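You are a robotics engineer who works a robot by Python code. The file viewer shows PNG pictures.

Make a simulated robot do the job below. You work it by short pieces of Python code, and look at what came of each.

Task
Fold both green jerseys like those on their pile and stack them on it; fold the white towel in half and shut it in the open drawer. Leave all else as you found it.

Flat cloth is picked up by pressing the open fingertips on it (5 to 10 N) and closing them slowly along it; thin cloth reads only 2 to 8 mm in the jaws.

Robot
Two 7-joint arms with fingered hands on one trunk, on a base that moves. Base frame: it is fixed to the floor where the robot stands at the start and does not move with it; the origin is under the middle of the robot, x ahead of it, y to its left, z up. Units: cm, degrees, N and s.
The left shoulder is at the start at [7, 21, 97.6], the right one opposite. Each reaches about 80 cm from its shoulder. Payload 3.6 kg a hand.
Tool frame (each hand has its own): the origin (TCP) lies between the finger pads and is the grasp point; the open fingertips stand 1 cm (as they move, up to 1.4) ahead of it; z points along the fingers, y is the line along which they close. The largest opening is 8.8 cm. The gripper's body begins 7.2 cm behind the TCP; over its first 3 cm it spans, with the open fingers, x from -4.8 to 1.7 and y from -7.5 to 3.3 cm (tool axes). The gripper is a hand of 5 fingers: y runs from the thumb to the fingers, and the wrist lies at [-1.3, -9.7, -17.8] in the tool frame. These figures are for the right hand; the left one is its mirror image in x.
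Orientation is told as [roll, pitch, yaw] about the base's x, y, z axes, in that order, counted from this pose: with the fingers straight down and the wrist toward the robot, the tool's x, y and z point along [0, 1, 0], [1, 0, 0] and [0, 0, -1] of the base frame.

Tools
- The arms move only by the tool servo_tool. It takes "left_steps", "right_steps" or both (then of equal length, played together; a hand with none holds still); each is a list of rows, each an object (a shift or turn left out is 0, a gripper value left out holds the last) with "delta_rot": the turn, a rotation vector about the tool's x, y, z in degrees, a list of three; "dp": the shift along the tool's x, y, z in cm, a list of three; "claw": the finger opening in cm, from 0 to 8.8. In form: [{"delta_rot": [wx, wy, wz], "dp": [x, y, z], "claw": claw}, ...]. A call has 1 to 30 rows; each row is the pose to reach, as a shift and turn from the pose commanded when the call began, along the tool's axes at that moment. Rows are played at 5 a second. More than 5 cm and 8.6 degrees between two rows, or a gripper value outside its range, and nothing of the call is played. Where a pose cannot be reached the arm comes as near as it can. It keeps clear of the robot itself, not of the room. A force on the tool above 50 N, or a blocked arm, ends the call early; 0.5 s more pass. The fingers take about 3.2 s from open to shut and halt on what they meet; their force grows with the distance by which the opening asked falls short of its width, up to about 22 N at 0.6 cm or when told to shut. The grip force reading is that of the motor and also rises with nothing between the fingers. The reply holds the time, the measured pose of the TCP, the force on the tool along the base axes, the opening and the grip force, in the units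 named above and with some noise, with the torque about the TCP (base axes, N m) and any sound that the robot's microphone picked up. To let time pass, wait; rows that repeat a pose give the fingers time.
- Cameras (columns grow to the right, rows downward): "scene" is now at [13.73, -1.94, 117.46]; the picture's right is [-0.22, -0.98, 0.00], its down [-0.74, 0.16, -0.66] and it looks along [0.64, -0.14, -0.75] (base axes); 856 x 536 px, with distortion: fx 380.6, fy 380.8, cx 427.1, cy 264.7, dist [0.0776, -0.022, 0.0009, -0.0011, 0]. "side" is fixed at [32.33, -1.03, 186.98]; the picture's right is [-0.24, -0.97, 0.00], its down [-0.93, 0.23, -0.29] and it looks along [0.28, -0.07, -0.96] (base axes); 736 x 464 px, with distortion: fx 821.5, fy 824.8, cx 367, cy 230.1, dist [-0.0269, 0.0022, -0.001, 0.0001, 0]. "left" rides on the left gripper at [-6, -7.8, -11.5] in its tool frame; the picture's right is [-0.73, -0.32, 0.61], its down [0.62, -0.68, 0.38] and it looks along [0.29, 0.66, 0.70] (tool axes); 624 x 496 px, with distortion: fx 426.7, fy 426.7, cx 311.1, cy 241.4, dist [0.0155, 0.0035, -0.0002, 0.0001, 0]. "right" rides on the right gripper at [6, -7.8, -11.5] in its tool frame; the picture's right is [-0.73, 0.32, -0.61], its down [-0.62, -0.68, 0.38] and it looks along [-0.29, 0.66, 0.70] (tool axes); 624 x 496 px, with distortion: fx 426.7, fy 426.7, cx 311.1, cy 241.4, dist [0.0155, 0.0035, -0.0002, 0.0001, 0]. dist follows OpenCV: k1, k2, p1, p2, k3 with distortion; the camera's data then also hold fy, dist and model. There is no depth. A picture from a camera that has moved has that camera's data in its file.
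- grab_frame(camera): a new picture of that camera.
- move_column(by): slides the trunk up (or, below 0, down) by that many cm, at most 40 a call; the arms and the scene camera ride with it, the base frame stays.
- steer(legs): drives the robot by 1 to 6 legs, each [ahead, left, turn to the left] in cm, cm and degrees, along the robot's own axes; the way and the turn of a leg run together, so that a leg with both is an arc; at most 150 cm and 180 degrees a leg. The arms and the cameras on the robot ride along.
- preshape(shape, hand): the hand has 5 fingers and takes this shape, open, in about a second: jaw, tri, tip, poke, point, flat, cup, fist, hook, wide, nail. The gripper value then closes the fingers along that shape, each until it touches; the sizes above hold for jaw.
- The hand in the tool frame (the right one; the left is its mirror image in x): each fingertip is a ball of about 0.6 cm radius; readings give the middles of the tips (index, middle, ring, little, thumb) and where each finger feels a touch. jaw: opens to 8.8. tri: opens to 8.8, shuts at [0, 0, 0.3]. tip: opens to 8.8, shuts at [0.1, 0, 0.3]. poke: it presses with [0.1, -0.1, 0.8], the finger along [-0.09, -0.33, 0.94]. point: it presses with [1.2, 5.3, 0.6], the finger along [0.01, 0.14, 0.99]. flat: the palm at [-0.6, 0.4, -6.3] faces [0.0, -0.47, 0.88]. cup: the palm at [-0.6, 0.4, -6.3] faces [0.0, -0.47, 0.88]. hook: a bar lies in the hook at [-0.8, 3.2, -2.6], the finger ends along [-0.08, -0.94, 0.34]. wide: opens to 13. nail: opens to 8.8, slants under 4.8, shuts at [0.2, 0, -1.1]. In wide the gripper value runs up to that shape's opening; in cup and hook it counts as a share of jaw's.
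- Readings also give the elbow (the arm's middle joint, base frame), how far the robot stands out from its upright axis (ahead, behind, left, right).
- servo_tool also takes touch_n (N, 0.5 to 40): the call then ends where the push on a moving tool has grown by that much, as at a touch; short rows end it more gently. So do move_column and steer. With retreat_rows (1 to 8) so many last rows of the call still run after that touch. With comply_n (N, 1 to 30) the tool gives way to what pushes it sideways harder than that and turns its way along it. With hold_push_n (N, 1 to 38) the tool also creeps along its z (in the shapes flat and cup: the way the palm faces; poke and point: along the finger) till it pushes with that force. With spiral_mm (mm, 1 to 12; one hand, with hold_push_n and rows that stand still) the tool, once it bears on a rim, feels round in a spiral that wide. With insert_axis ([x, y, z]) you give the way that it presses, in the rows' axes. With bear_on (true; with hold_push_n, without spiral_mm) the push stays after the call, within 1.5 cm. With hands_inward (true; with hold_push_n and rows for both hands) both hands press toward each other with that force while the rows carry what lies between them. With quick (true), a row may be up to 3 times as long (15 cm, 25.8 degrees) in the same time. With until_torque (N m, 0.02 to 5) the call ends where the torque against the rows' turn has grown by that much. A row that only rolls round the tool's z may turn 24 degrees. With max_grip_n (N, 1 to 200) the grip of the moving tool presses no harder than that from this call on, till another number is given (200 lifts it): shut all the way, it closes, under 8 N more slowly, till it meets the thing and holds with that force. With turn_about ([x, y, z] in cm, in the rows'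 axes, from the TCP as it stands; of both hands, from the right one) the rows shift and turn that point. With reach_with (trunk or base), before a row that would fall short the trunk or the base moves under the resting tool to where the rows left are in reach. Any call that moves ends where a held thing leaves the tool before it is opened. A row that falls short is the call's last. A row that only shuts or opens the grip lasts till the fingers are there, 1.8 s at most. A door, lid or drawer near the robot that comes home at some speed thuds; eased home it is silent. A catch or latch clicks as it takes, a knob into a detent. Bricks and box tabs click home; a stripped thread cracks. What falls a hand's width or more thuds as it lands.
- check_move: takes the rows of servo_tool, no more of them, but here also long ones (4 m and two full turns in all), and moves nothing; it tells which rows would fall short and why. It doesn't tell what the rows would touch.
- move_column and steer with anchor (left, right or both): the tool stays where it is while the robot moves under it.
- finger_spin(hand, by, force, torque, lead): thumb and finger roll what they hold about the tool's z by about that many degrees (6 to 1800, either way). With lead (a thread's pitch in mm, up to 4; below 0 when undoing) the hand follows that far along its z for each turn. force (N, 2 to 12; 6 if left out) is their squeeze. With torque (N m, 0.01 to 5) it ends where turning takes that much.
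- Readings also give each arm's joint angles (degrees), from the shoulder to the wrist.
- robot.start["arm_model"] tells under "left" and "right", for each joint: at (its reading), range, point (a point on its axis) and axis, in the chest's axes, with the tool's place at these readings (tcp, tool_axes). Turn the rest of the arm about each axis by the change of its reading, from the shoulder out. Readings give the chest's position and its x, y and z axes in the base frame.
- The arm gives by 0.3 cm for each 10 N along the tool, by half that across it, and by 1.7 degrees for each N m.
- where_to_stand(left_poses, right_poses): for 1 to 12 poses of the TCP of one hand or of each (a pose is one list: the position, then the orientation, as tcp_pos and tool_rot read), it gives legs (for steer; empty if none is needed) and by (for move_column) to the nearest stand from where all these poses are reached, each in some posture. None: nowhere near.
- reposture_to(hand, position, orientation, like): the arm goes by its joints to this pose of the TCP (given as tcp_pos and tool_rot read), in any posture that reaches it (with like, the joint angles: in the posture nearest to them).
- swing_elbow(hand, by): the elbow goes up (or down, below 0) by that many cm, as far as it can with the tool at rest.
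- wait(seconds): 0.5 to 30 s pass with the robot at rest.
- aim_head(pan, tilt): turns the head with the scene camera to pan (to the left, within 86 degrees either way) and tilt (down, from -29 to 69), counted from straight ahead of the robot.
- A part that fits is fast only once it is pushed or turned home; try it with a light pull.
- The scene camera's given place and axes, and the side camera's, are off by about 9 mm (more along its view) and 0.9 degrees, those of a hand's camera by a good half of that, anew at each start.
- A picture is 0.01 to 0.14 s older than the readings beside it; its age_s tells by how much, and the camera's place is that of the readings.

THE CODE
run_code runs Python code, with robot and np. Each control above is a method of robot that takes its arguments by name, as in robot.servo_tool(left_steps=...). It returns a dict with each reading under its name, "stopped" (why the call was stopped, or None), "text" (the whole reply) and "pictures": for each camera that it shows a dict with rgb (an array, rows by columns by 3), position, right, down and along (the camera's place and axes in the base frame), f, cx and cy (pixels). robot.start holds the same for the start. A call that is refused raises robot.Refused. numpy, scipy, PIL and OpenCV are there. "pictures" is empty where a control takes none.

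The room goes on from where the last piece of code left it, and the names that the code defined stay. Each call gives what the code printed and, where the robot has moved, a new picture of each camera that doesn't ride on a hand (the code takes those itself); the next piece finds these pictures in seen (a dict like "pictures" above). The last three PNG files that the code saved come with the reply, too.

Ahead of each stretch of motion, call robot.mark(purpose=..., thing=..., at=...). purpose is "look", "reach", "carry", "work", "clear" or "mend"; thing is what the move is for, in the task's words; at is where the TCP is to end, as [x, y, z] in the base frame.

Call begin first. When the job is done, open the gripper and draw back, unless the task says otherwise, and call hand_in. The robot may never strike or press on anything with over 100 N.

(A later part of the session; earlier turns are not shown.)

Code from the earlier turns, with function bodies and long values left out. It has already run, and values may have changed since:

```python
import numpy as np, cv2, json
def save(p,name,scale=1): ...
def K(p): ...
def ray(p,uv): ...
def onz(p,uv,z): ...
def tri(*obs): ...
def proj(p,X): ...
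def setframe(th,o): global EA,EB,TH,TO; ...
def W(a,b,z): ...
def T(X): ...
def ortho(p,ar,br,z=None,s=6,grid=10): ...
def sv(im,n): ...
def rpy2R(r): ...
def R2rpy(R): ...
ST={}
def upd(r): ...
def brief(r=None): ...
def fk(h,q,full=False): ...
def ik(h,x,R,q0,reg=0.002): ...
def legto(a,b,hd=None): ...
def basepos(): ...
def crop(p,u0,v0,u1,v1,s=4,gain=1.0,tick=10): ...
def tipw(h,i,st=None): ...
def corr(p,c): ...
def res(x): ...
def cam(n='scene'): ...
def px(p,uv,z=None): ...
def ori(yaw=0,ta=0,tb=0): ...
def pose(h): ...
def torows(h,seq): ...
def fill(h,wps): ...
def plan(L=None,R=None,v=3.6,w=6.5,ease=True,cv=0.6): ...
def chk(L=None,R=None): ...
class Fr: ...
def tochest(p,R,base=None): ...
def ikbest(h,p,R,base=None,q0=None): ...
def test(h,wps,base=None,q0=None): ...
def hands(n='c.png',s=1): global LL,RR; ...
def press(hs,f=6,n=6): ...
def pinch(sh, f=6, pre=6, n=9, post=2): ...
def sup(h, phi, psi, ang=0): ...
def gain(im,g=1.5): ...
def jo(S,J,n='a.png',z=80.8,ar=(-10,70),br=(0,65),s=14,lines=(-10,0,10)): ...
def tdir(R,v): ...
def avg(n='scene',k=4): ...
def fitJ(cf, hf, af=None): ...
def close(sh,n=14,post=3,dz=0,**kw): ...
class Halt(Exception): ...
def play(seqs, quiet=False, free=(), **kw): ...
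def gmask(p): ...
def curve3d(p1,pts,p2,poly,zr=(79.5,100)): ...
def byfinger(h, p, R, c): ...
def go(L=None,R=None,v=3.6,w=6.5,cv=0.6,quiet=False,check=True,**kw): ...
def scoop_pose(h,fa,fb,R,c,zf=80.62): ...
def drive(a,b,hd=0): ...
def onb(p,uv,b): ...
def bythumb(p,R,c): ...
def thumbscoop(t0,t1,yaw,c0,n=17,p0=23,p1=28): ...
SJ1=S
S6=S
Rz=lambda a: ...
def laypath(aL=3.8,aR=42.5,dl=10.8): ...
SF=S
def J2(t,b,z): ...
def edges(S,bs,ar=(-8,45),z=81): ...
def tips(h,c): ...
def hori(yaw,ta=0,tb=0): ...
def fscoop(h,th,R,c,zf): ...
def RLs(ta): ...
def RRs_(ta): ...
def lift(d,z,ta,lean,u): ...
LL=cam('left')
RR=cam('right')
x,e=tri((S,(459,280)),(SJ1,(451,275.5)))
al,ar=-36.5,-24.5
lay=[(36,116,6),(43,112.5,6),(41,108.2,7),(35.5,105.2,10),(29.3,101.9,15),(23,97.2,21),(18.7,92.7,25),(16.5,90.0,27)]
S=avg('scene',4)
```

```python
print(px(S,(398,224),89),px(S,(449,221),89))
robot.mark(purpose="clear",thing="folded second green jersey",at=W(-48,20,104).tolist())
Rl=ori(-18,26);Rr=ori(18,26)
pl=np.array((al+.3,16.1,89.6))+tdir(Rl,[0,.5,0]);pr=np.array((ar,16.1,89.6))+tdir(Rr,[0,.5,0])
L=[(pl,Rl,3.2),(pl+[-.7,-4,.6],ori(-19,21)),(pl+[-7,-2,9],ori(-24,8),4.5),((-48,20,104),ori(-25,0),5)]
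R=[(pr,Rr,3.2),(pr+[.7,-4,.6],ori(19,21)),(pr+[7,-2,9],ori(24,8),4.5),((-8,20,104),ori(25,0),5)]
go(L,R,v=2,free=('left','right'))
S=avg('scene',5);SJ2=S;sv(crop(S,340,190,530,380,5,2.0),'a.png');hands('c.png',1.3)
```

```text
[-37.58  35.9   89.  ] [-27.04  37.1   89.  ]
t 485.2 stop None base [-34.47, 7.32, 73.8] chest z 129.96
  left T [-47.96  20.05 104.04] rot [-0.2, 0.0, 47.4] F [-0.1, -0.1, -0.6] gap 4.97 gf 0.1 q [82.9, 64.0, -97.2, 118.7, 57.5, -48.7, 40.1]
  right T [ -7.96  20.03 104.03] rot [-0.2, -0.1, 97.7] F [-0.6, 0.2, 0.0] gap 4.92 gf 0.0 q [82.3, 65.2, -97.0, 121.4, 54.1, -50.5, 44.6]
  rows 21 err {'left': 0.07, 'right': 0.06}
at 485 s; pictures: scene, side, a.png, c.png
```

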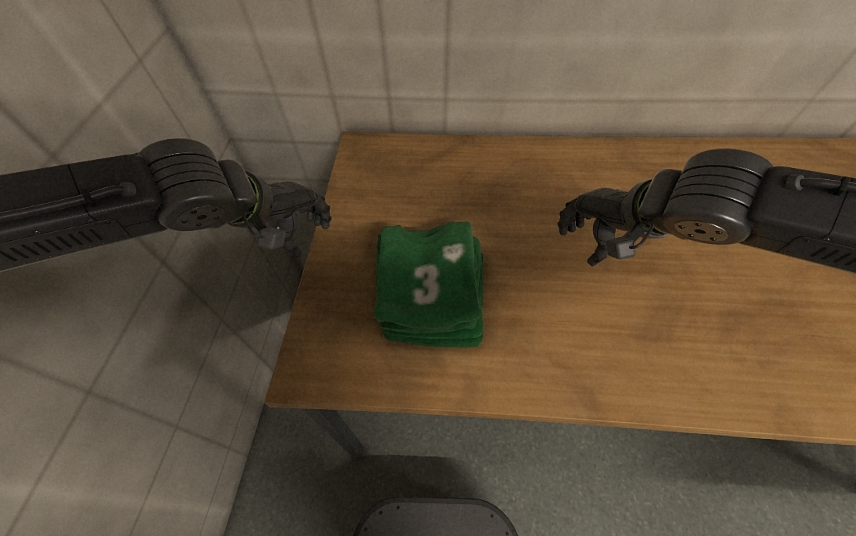

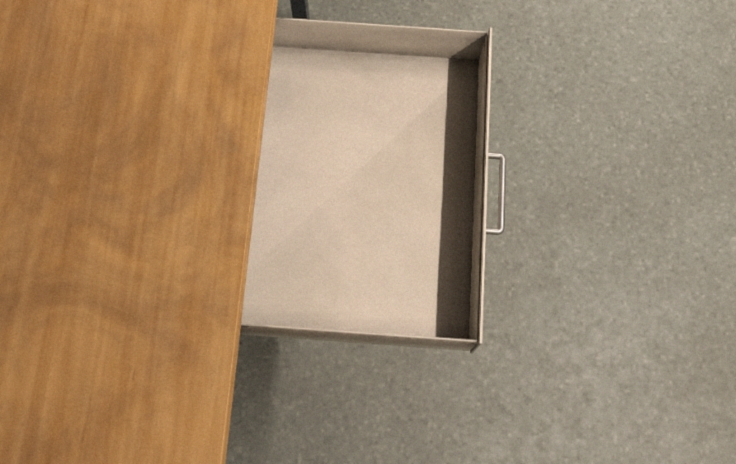

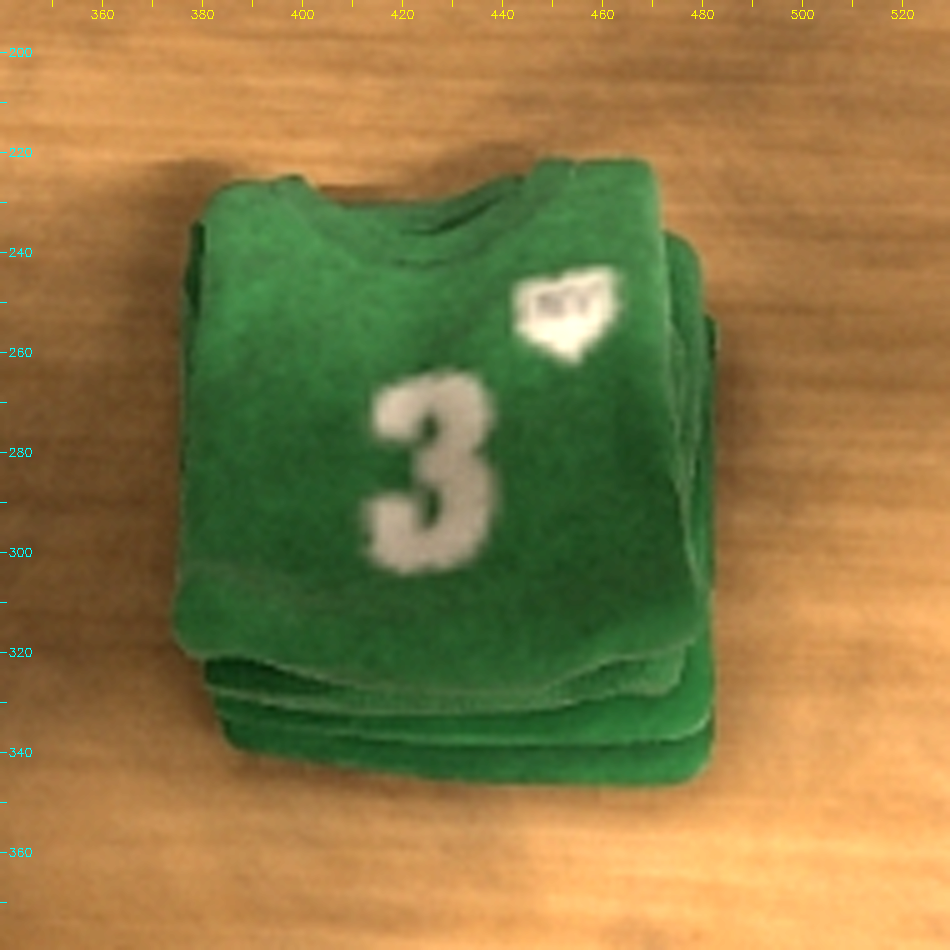

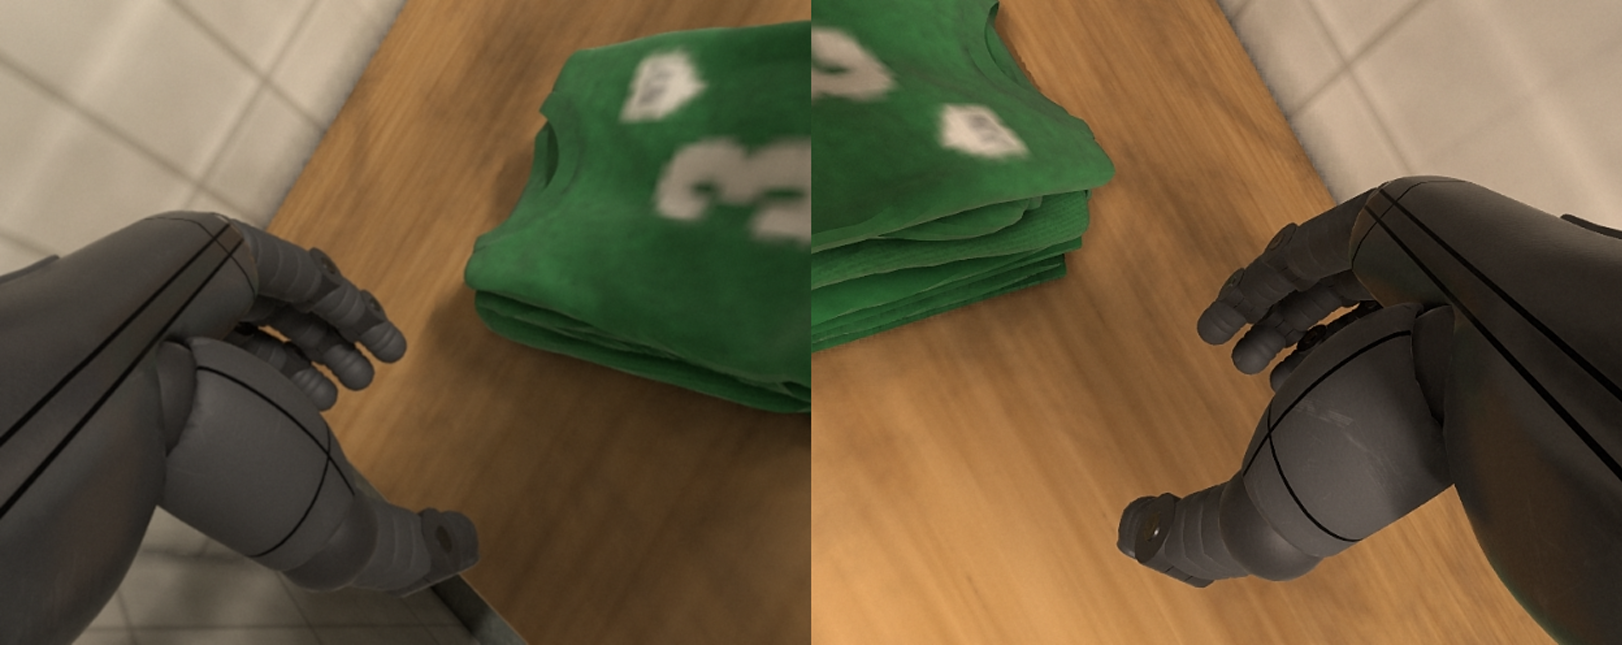

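```python
for n,a,p,b in [('3 top',(428,264),LL,(700/1.3,143/1.3)),('badge tip',(454,262),RR,((950-811)/1.3,103/1.3)),('badge tip',(454,262),LL,(706/1.3,92/1.3))]:
    x,e=tri((S,a),(p,b));print(n,T(x),e)
sv(gain(ortho(S,(-50,-10),(5,45),z=89,s=20,grid=5),1.9),'a.png')
def ws(h,p,R):
    r=robot.where_to_stand(**{h+'_poses':[list(map(float,W(*p)))+list(map(float,R2rpy(R)))]});print(r['text'])
    if r.get('legs'):
        x,y,hd=ST['robot x, y, heading']
        for a_,l_,t_ in r['legs']:
            th=np.radians(t_);an=np.radians(hd)+th/2;k=np.sinc(th/2/np.pi)
            x+=k*(a_*np.cos(an)-l_*np.sin(an));y+=k*(a_*np.sin(an)+l_*np.cos(an));hd+=t_
        print('  ->',T([x,y,0])[:2].round(1),round(hd-72.5,1),r.get('by'))
for h in('left','right'):
    for R_ in (hori(-40,30),hori(-20,0)):
        ws(h,(76,52,84),R_)
```

```text
3 top [-30.75  23.73  92.09] [0.16, 0.16]
badge tip [-26.    25.76  91.72] [0.78, 0.78]
badge tip [-25.9   26.53  89.16] [0.06, 0.06]
legs: [[22.5, -75.0, 0.0], [0.0, 0.0, -30.0]]
by: -20.0
  -> [47.5 -4.9] -28.7 -20.0
legs: [[15.0, -75.0, 0.0], [0.0, 0.0, -60.0]]
by: -10.0
  -> [ 47.7 -12.4] -58.7 -10.0
legs: [[30.0, -37.5, 0.0]]
by: -20.0
  -> [9.9 1.7] 1.3 -20.0
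legs: [[30.0, -52.5, 0.0]]
by: -10.0
  -> [24.8  2. ] 1.3 -10.0
at 485 s; pictures: scene, side, a.png
```

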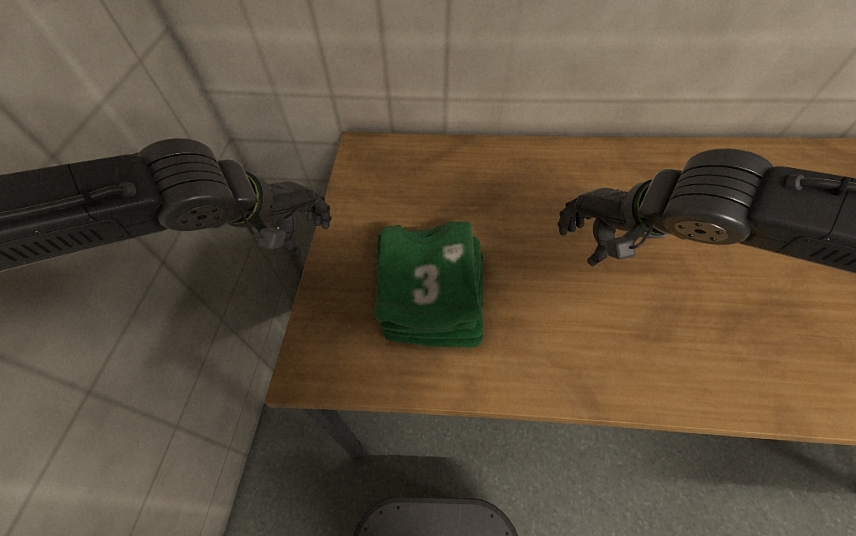

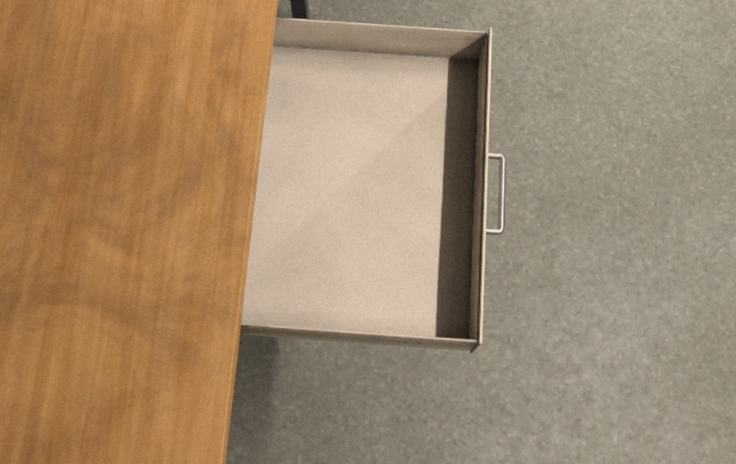

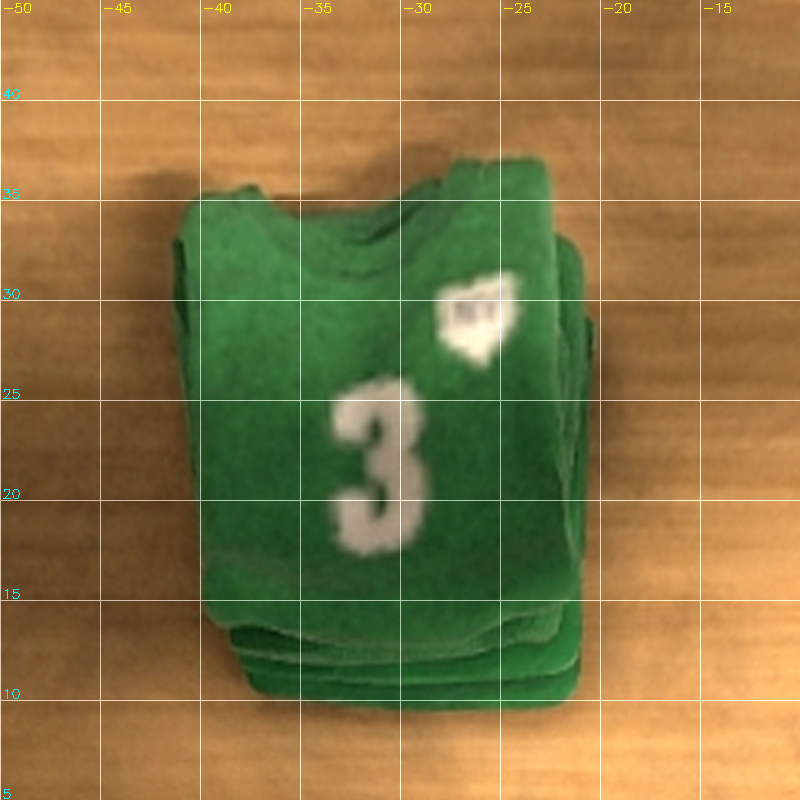

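```python
test('right',[((76,52,85),hori(-25,30)),((82,54,86),hori(-25,35)),((82,54,86),hori(-25,10))],base=(33,-20.5,10,122),q0=ST['right_joint angles'])
robot.mark(purpose="reach",thing="white towel",at=W(76,52,85).tolist())
drive(32.5,-22,6)
upd(robot.aim_head(pan=-30,tilt=42));brief()
S=avg('scene',5);D=avg('side',3)
uv=proj(S,W(85,54,83))[0];print(uv);u,v=int(uv[0]),int(uv[1])
sv(crop(S,u-65,v-45,u+65,v+45,9,1.5),'a.png')
```

```text
right [76 52 85] [ 48.  52. -70.  54. -10. -33. 102.] err 0.0 0.0 margin 48
right [82 54 86] [ 45.  44. -48.  32. -34. -16. 106.] err 0.0 0.0 margin 30
right [82 54 86] [ 62.  37. -45.  11.  51. -26.  10.] err 1.2 0.8 margin 9
base (array([ 32.46, -21.63]), np.float64(6.900000000000006)) None
t 490.2 stop None base [24.45, -3.4, 79.4] chest z 129.96
  left T [  6.8   25.35 104.03] rot [-0.1, 0.0, 53.1] F [-0.1, 0.0, -0.7] gap 4.97 gf 0.0 q [82.9, 64.0, -97.2, 118.7, 57.4, -48.7, 40.1]
  right T [ 46.53  29.3  104.05] rot [0.0, -0.1, 103.4] F [-0.5, 0.3, -0.5] gap 4.92 gf 0.1 q [82.3, 65.2, -96.9, 121.4, 54.2, -50.4, 44.7]
[511.08 260.59]
at 490 s; pictures: scene, side, a.png
```

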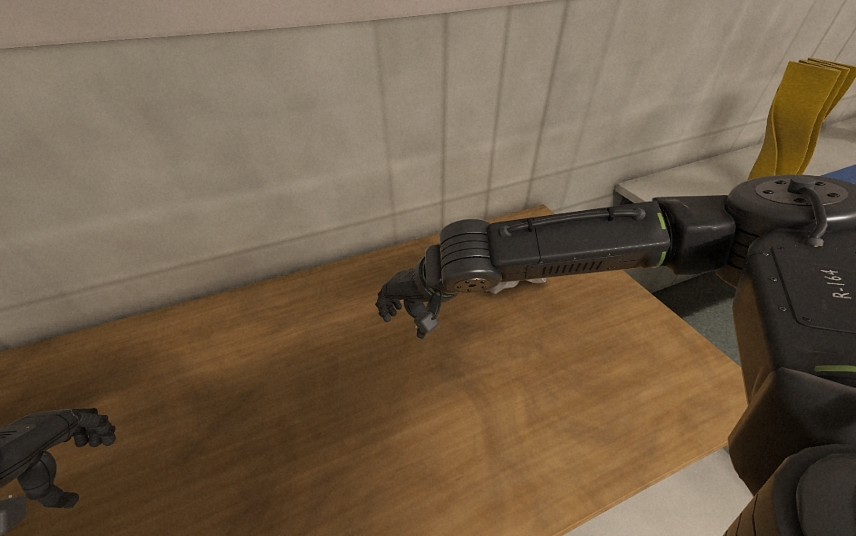

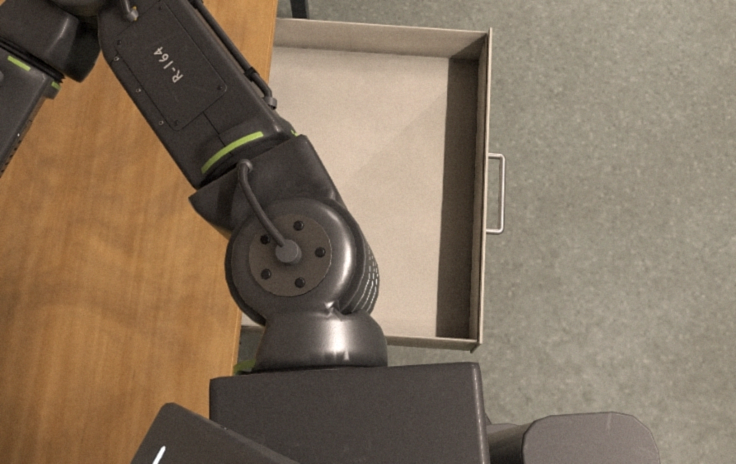

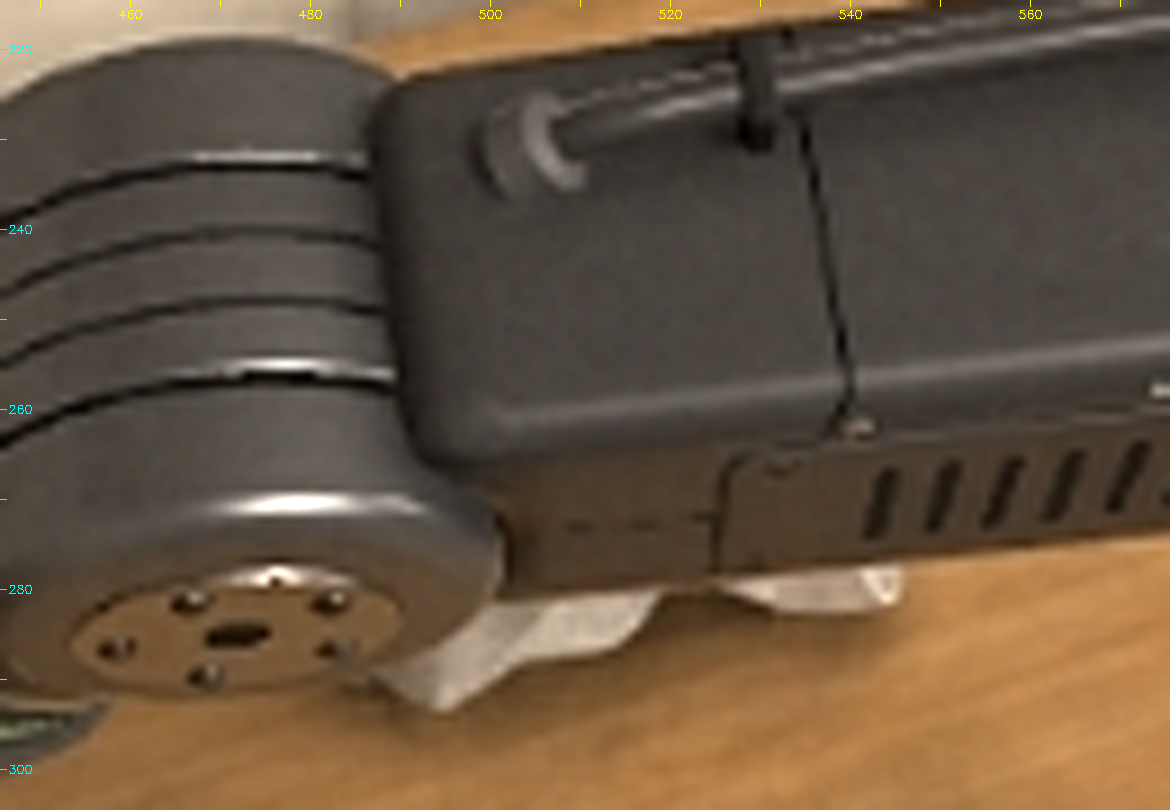

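```python
go(R=[((60,36,103),hori(5,2),5.5),((75,43,99),hori(-22,3),6)],free=('left','right'))
S=avg('scene',5);RR=avg('right',4);RT1=RR
sv(crop(RR,0,0,624,496,2,1.0,20),'a.png')
def tcrop(p,n,s=9,g=1.5):
    uv=proj(p,W(85,54,83))[0];u,v=int(uv[0]),int(uv[1]);return crop(p,u-62,v-42,u+62,v+42,s,g)
sv(np.vstack([tcrop(SF,'',8),tcrop(S6,'',8)]),'b.png')
```

```text
t 493.6 stop None base [24.45, -3.39, 79.4] chest z 129.92
  left T [  6.85  25.35 104.04] rot [-0.1, 0.0, 53.1] F [-0.2, -0.2, -0.5] gap 4.97 gf 0.1 q [82.9, 64.0, -97.2, 118.8, 57.4, -48.7, 40.1]
  right T [74.92 43.02 98.97] rot [0.2, -3.1, 50.5] F [-0.3, 0.1, -0.1] gap 5.98 gf 0.1 q [75.4, 66.8, -94.9, 77.0, 52.2, -43.8, 60.3]
  rows 11 err {'right': 0.09}
at 494 s; pictures: scene, side, a.png, b.png
```

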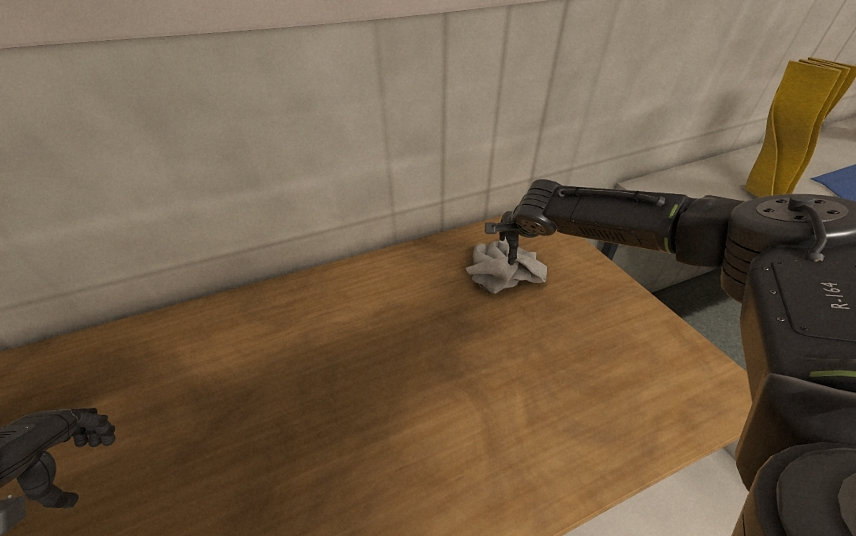

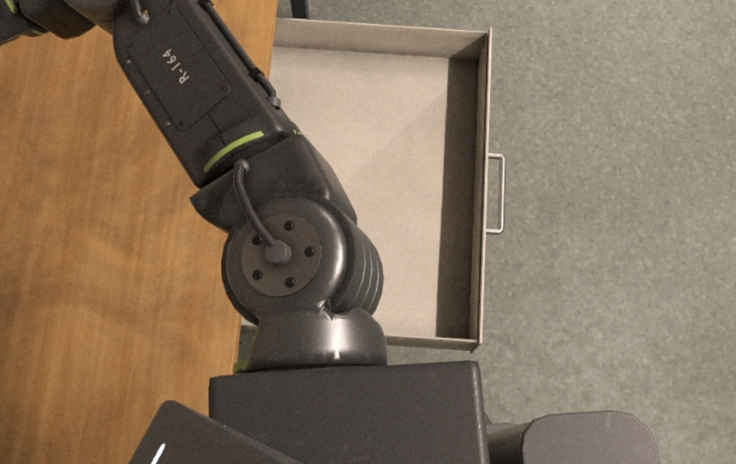

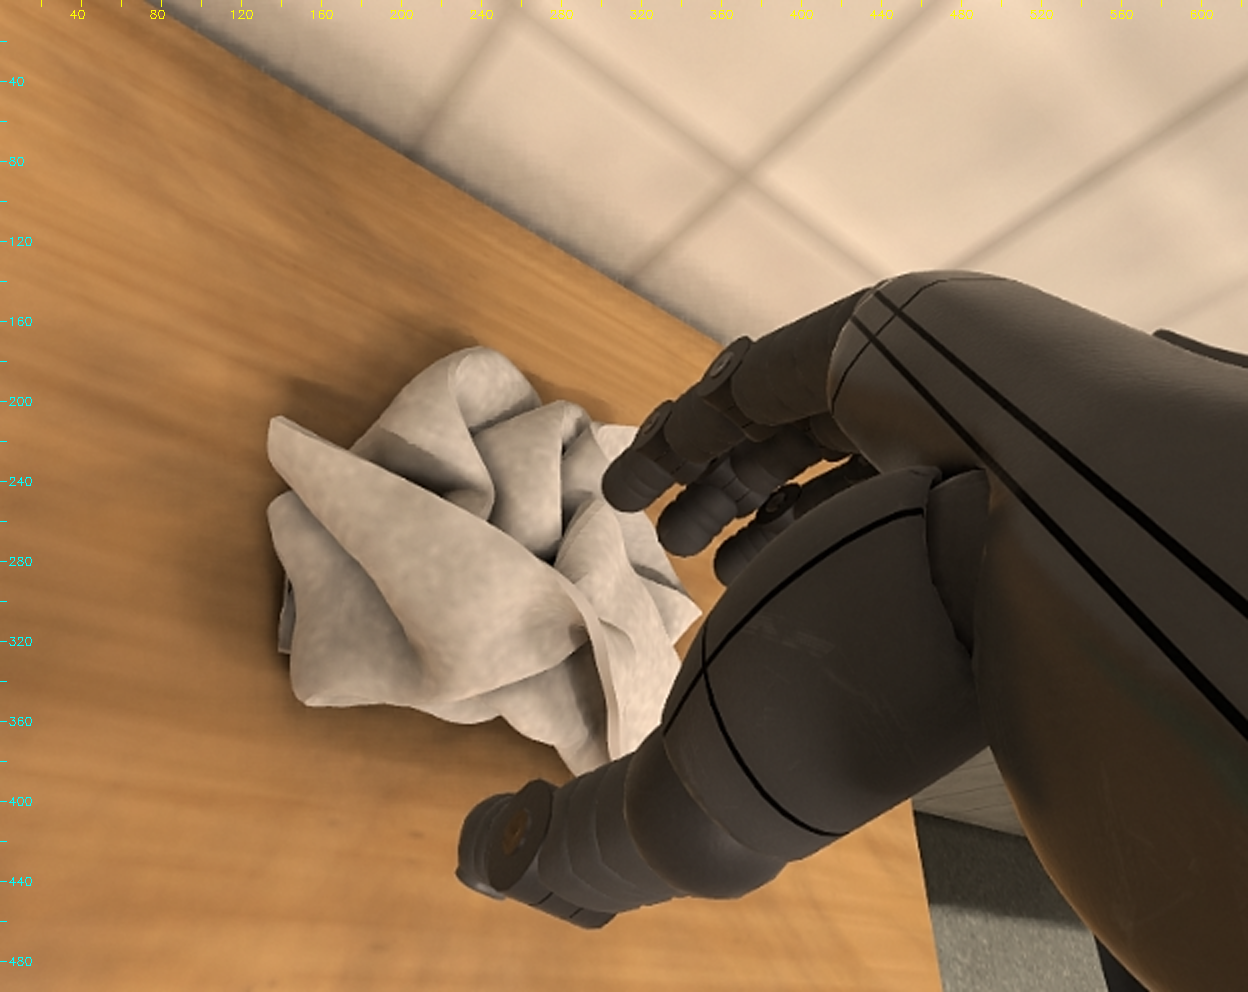

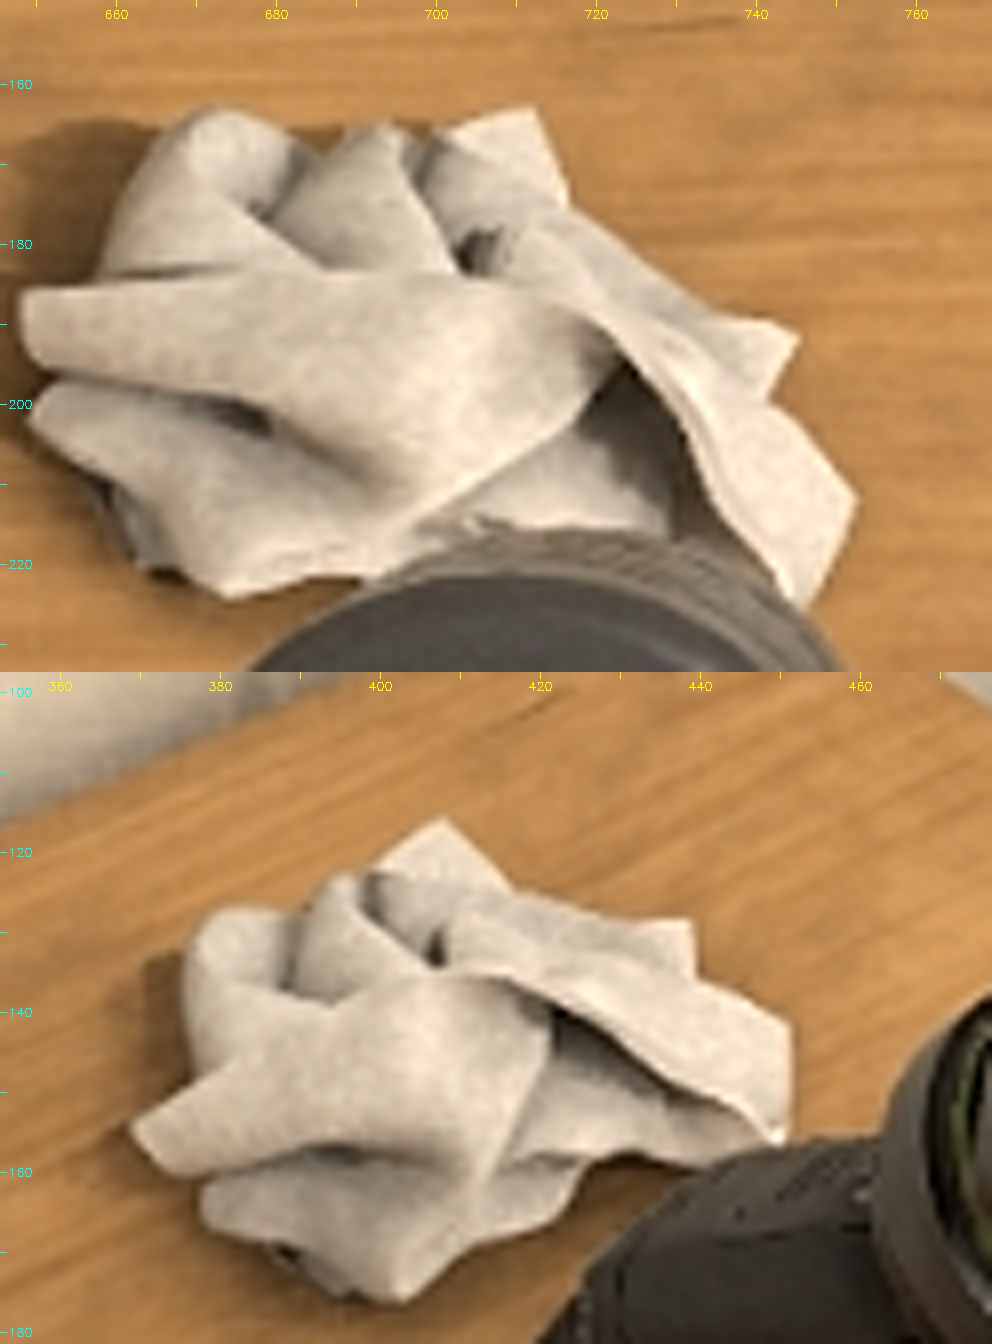

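```python
sv(crop(RR,120,160,380,410,5,1.1,10),'a.png');sv(tcrop(S,'',9),'b.png')
for n,obs in [('right corner',[(SF,(745,192)),(S6,(439,128.5)),(RR,(350,306))]),('far corner',[(SF,(712,163)),(S6,(408,115.7))]),('c3',[(SF,(752.5,212)),(S6,(451,142))]),('left tip',[(SF,(648.5,186)),(S6,(369,154.5)),(RR,(136,208))]),('left tip2',[(SF,(649.5,201)),(S6,(377.5,163)),(RR,(133.5,255))]),('near',[(SF,(674,224)),(S6,(402.5,176)),(RR,(152,352))]),('under corner',[(SF,(663,220)),(S6,(394,175)),(RR,(139,325))]),('ridge',[(SF,(716,187)),(S6,(415,135.5)),(RR,(280,285))])]:
    x,e=tri(*obs);print(n,T(x),e)
```

```text
right corner [92.56 53.66 83.33] [0.32, 0.13, 0.2]
far corner [90.06 64.12 82.62] [0.08, 0.08]
c3 [94.54 50.74 80.01] [0.03, 0.03]
left tip [71.75 54.88 84.69] [0.09, 0.08, 0.16]
left tip2 [72.67 52.8  82.46] [0.41, 0.48, 0.42]
near [75.58 46.37 81.77] [0.09, 0.12, 0.16]
under corner [74.45 48.31 81.1 ] [0.26, 0.31, 0.29]
ridge [82.49 50.99 87.43] [0.21, 0.4, 0.46]
at 494 s; pictures: a.png, b.png
```

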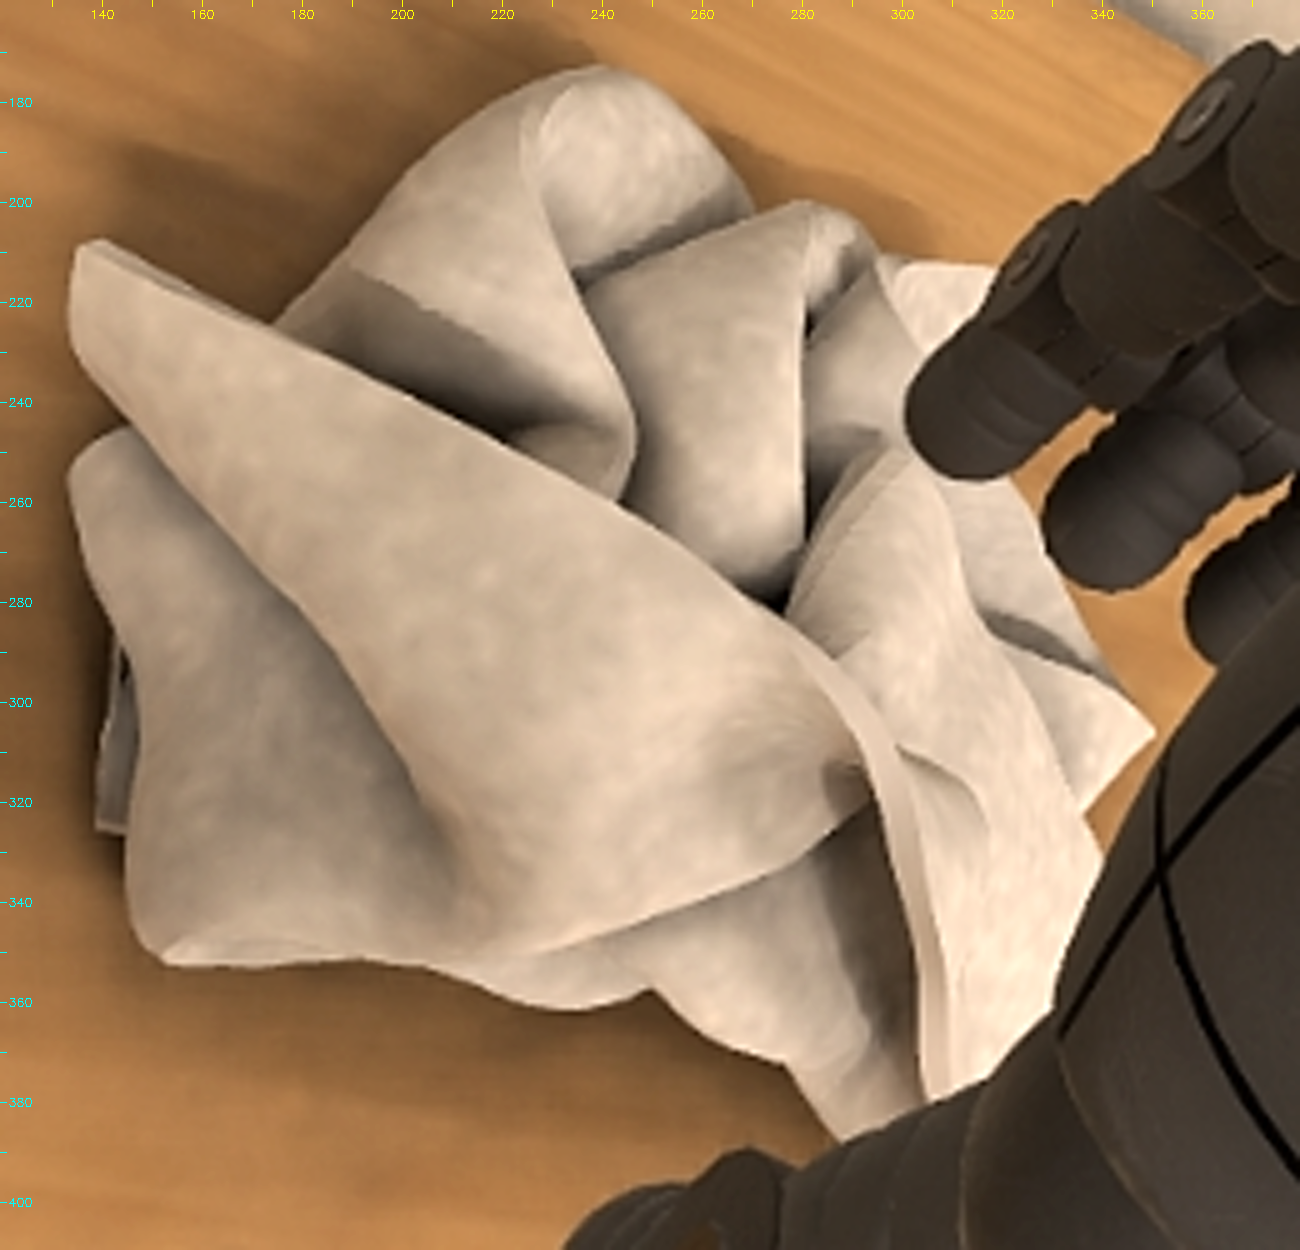

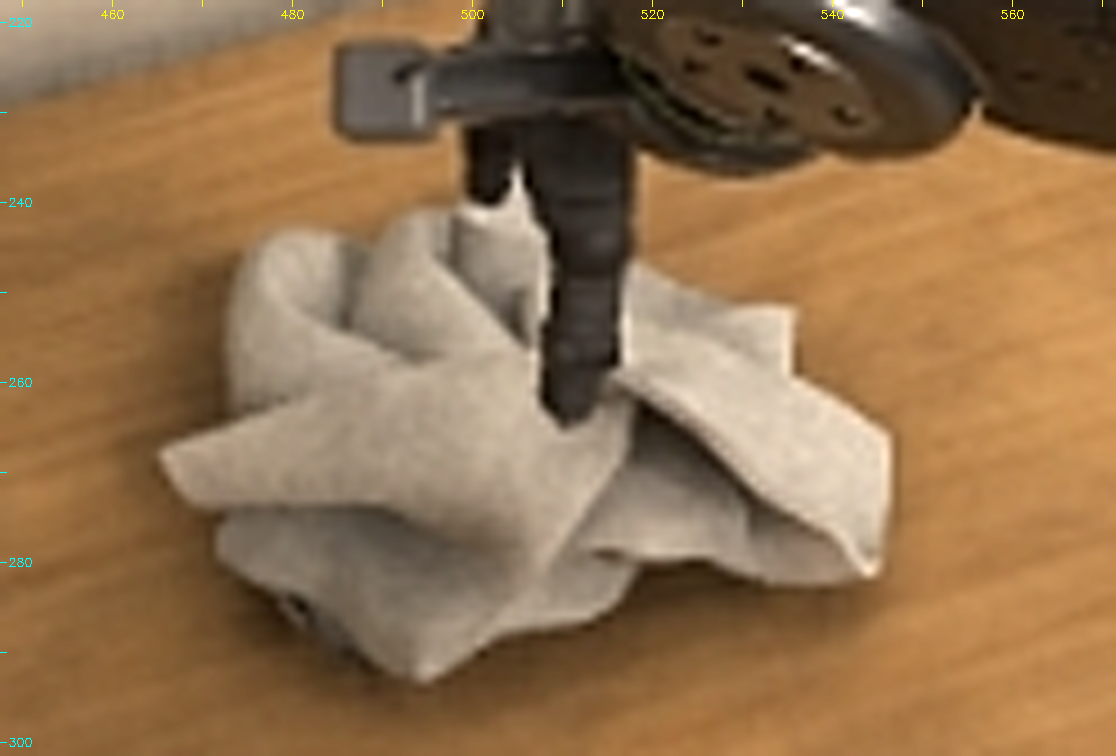

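```python
Rt=hori(-5,18)
test('right',[((73.5,53,91),Rt),((74,53.6,84.8),Rt)],base=(32.5,-21.6,6.9,119),q0=ST['right_joint angles'])
robot.mark(purpose="reach",thing="white towel",at=W(74,53.6,84.8).tolist())
upd(robot.move_column(by=-9));brief()
go(R=[((72.5,48,92),hori(-10,12),5.5),((71.5,52,90.5),Rt,5.2)],v=2.5,free=('left','right'))
RR=avg('right',4);RT2=RR;S=avg('scene',3)
sv(crop(RR,0,0,624,496,2,1.0,20),'a.png')
```

```text
right [73.5 53.  91. ] [ 70.  53. -82.  51.  66. -22.  24.] err 0.0 0.0 margin 49
right [74.  53.6 84.8] [ 61.  42. -70.  32.  81. -17.  -2.] err 0.0 0.0 margin 30
t 495.4 stop None base [24.45, -3.39, 79.4] chest z 120.99
  left T [ 6.87 25.31 95.1 ] rot [-0.1, 0.0, 53.2] F [-0.5, -0.2, -0.5] gap 4.97 gf 0.1 q [82.7, 64.0, -96.9, 118.8, 57.3, -48.8, 40.1]
  right T [74.91 43.02 90.09] rot [0.2, -3.1, 50.5] F [0.0, 0.4, -0.1] gap 5.98 gf 0.1 q [76.3, 66.7, -96.1, 76.9, 52.5, -43.5, 60.5]
t 497.3 stop None base [24.45, -3.39, 79.4] chest z 120.99
  left T [ 6.86 25.36 95.04] rot [-0.1, 0.0, 53.1] F [-0.6, 0.2, -0.3] gap 4.97 gf 0.0 q [82.6, 64.0, -96.9, 118.8, 57.3, -48.8, 40.1]
  right T [71.49 52.   90.39] rot [-0.2, -17.7, 67.4] F [-0.2, -0.2, 0.0] gap 5.23 gf 0.0 q [72.5, 54.8, -93.8, 58.1, 50.4, -20.0, 47.8]
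  rows 7 err {'right': 0.11}
at 497 s; pictures: scene, side, a.png
```

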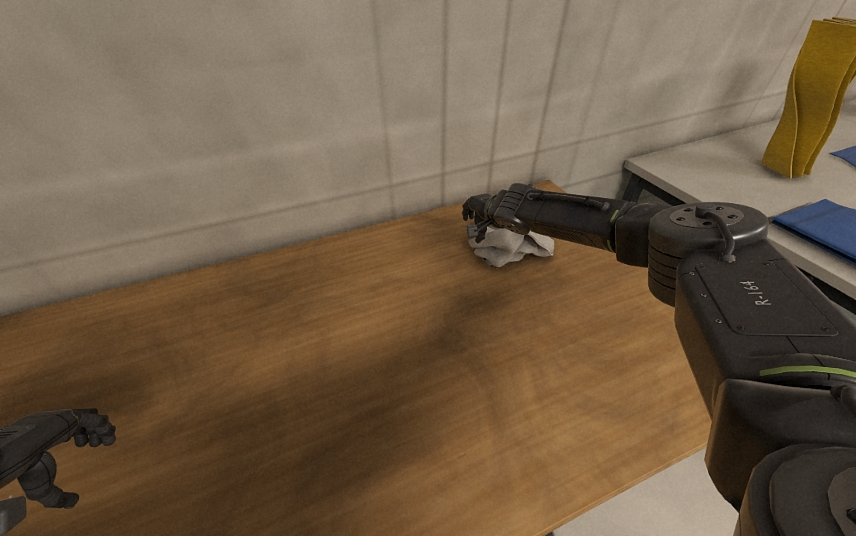

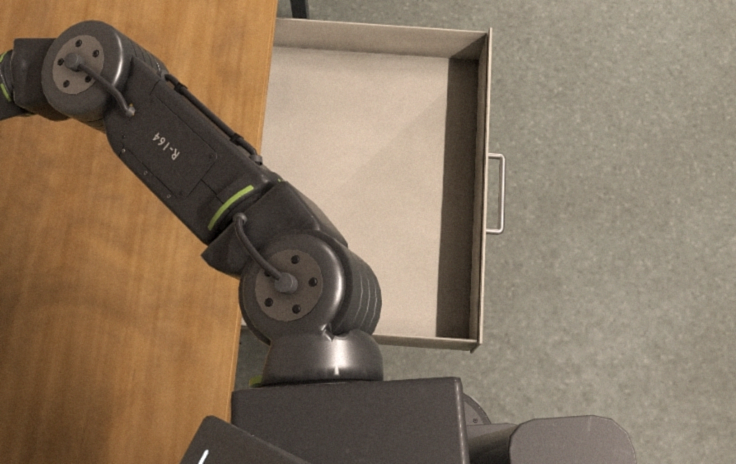

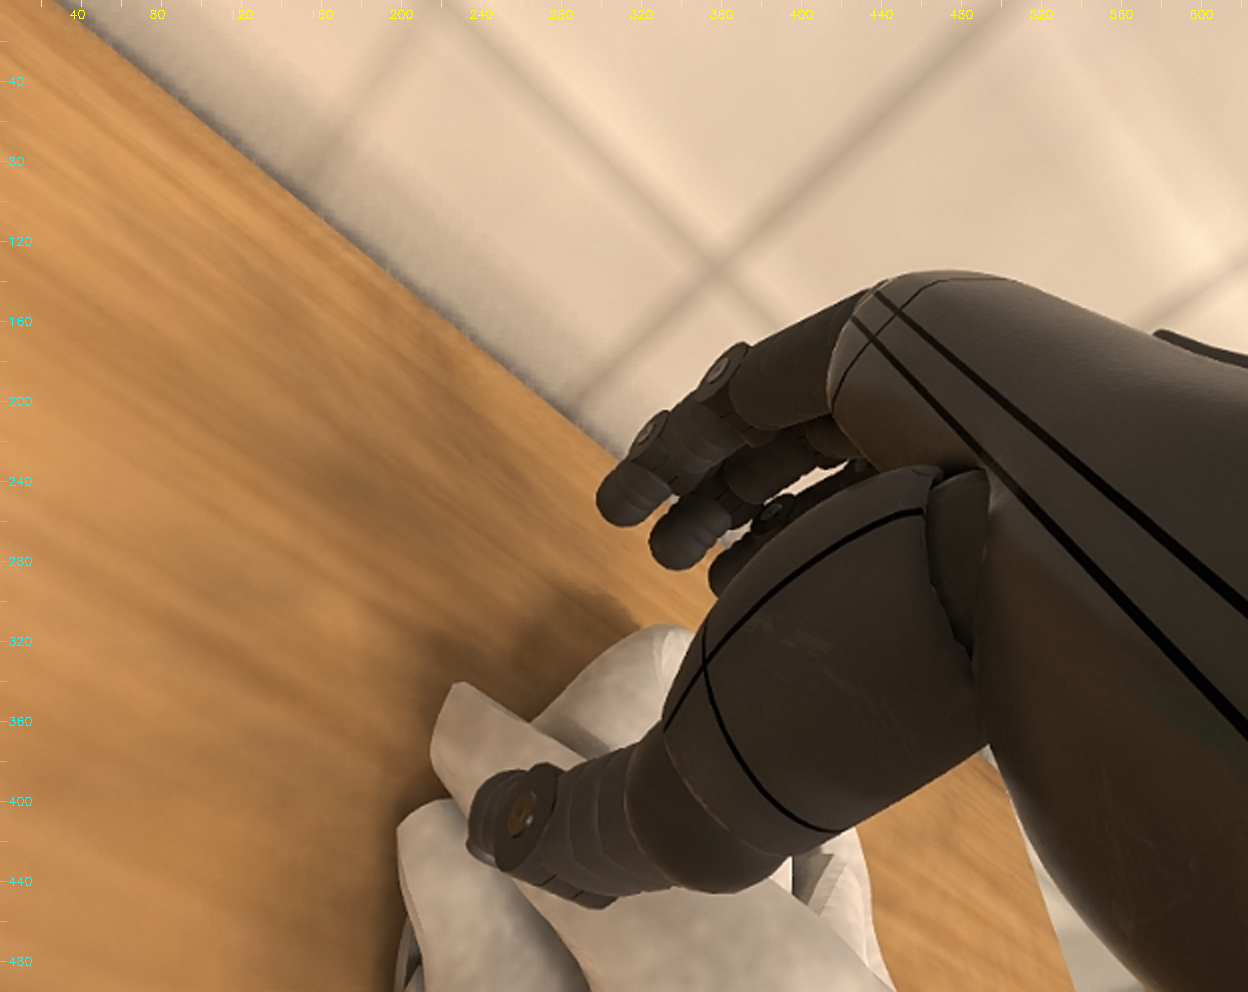

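```python
for n,obs in [('tip',[(RT1,(137,208)),(RT2,(229,341))]),('tip near',[(RT1,(133.5,228)),(RT2,(215,372))]),('tip2',[(RT1,(133.5,255)),(RT2,(198.5,413))])]:
    x,e=tri(*obs);print(n,T(x),e)
Rt=hori(-8,10)
go(R=[((74.0,52.6,90.2),Rt,5.2)],v=2,free=('left','right'))
upd(robot.move_column(by=-5.6));brief()
hands('b.png',1.0)
close({'right':0},n=10,post=3)
RR=cam('right');sv(crop(RR,0,0,624,496,2,1.0,20),'a.png')
```

```text
tip [71.84 54.49 85.  ] [0.05, 0.05]
tip near [72.24 53.72 83.66] [0.07, 0.07]
tip2 [73.24 53.16 81.09] [0.03, 0.03]
t 498.6 stop None base [24.45, -3.39, 79.4] chest z 120.94
  left T [ 6.87 25.35 95.05] rot [-0.1, 0.0, 53.1] F [-0.4, 0.1, -0.2] gap 4.97 gf 0.1 q [82.7, 64.0, -96.9, 118.8, 57.3, -48.8, 40.1]
  right T [74.04 52.65 90.17] rot [0.2, -10.3, 64.4] F [-0.7, 0.1, 0.0] gap 5.23 gf 0.1 q [77.3, 48.9, -100.4, 43.4, 83.5, -23.9, 20.3]
  rows 4 err {'right': 0.07}
t 499.9 stop None base [24.45, -3.39, 79.4] chest z 115.32
  left T [ 6.84 25.31 89.54] rot [-0.1, 0.0, 53.2] F [0.0, 0.7, 0.2] gap 4.97 gf 0.1 q [83.3, 64.1, -97.4, 119.0, 57.4, -48.8, 40.2]
  right T [74.03 52.7  84.66] rot [0.2, -10.3, 64.4] F [-0.2, -0.2, 0.1] gap 5.23 gf 0.2 q [77.6, 48.8, -100.8, 43.3, 83.6, -23.9, 20.4]
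t 504.9 stop None base [24.45, -3.39, 79.4] chest z 115.34
  left T [ 6.82 25.31 89.45] rot [-0.1, 0.0, 53.1] F [-0.3, 0.6, -0.2] gap 4.97 gf 0.0 q [83.1, 64.1, -97.4, 118.9, 57.4, -48.6, 40.2]
  right T [73.95 52.59 84.57] rot [0.1, -10.3, 64.5] F [-0.1, 0.1, 0.0] gap 0.58 gf 21.8 q [77.6, 49.0, -101.1, 44.0, 82.9, -23.7, 21.3]
at 505 s; pictures: scene, side, b.png, a.png
```

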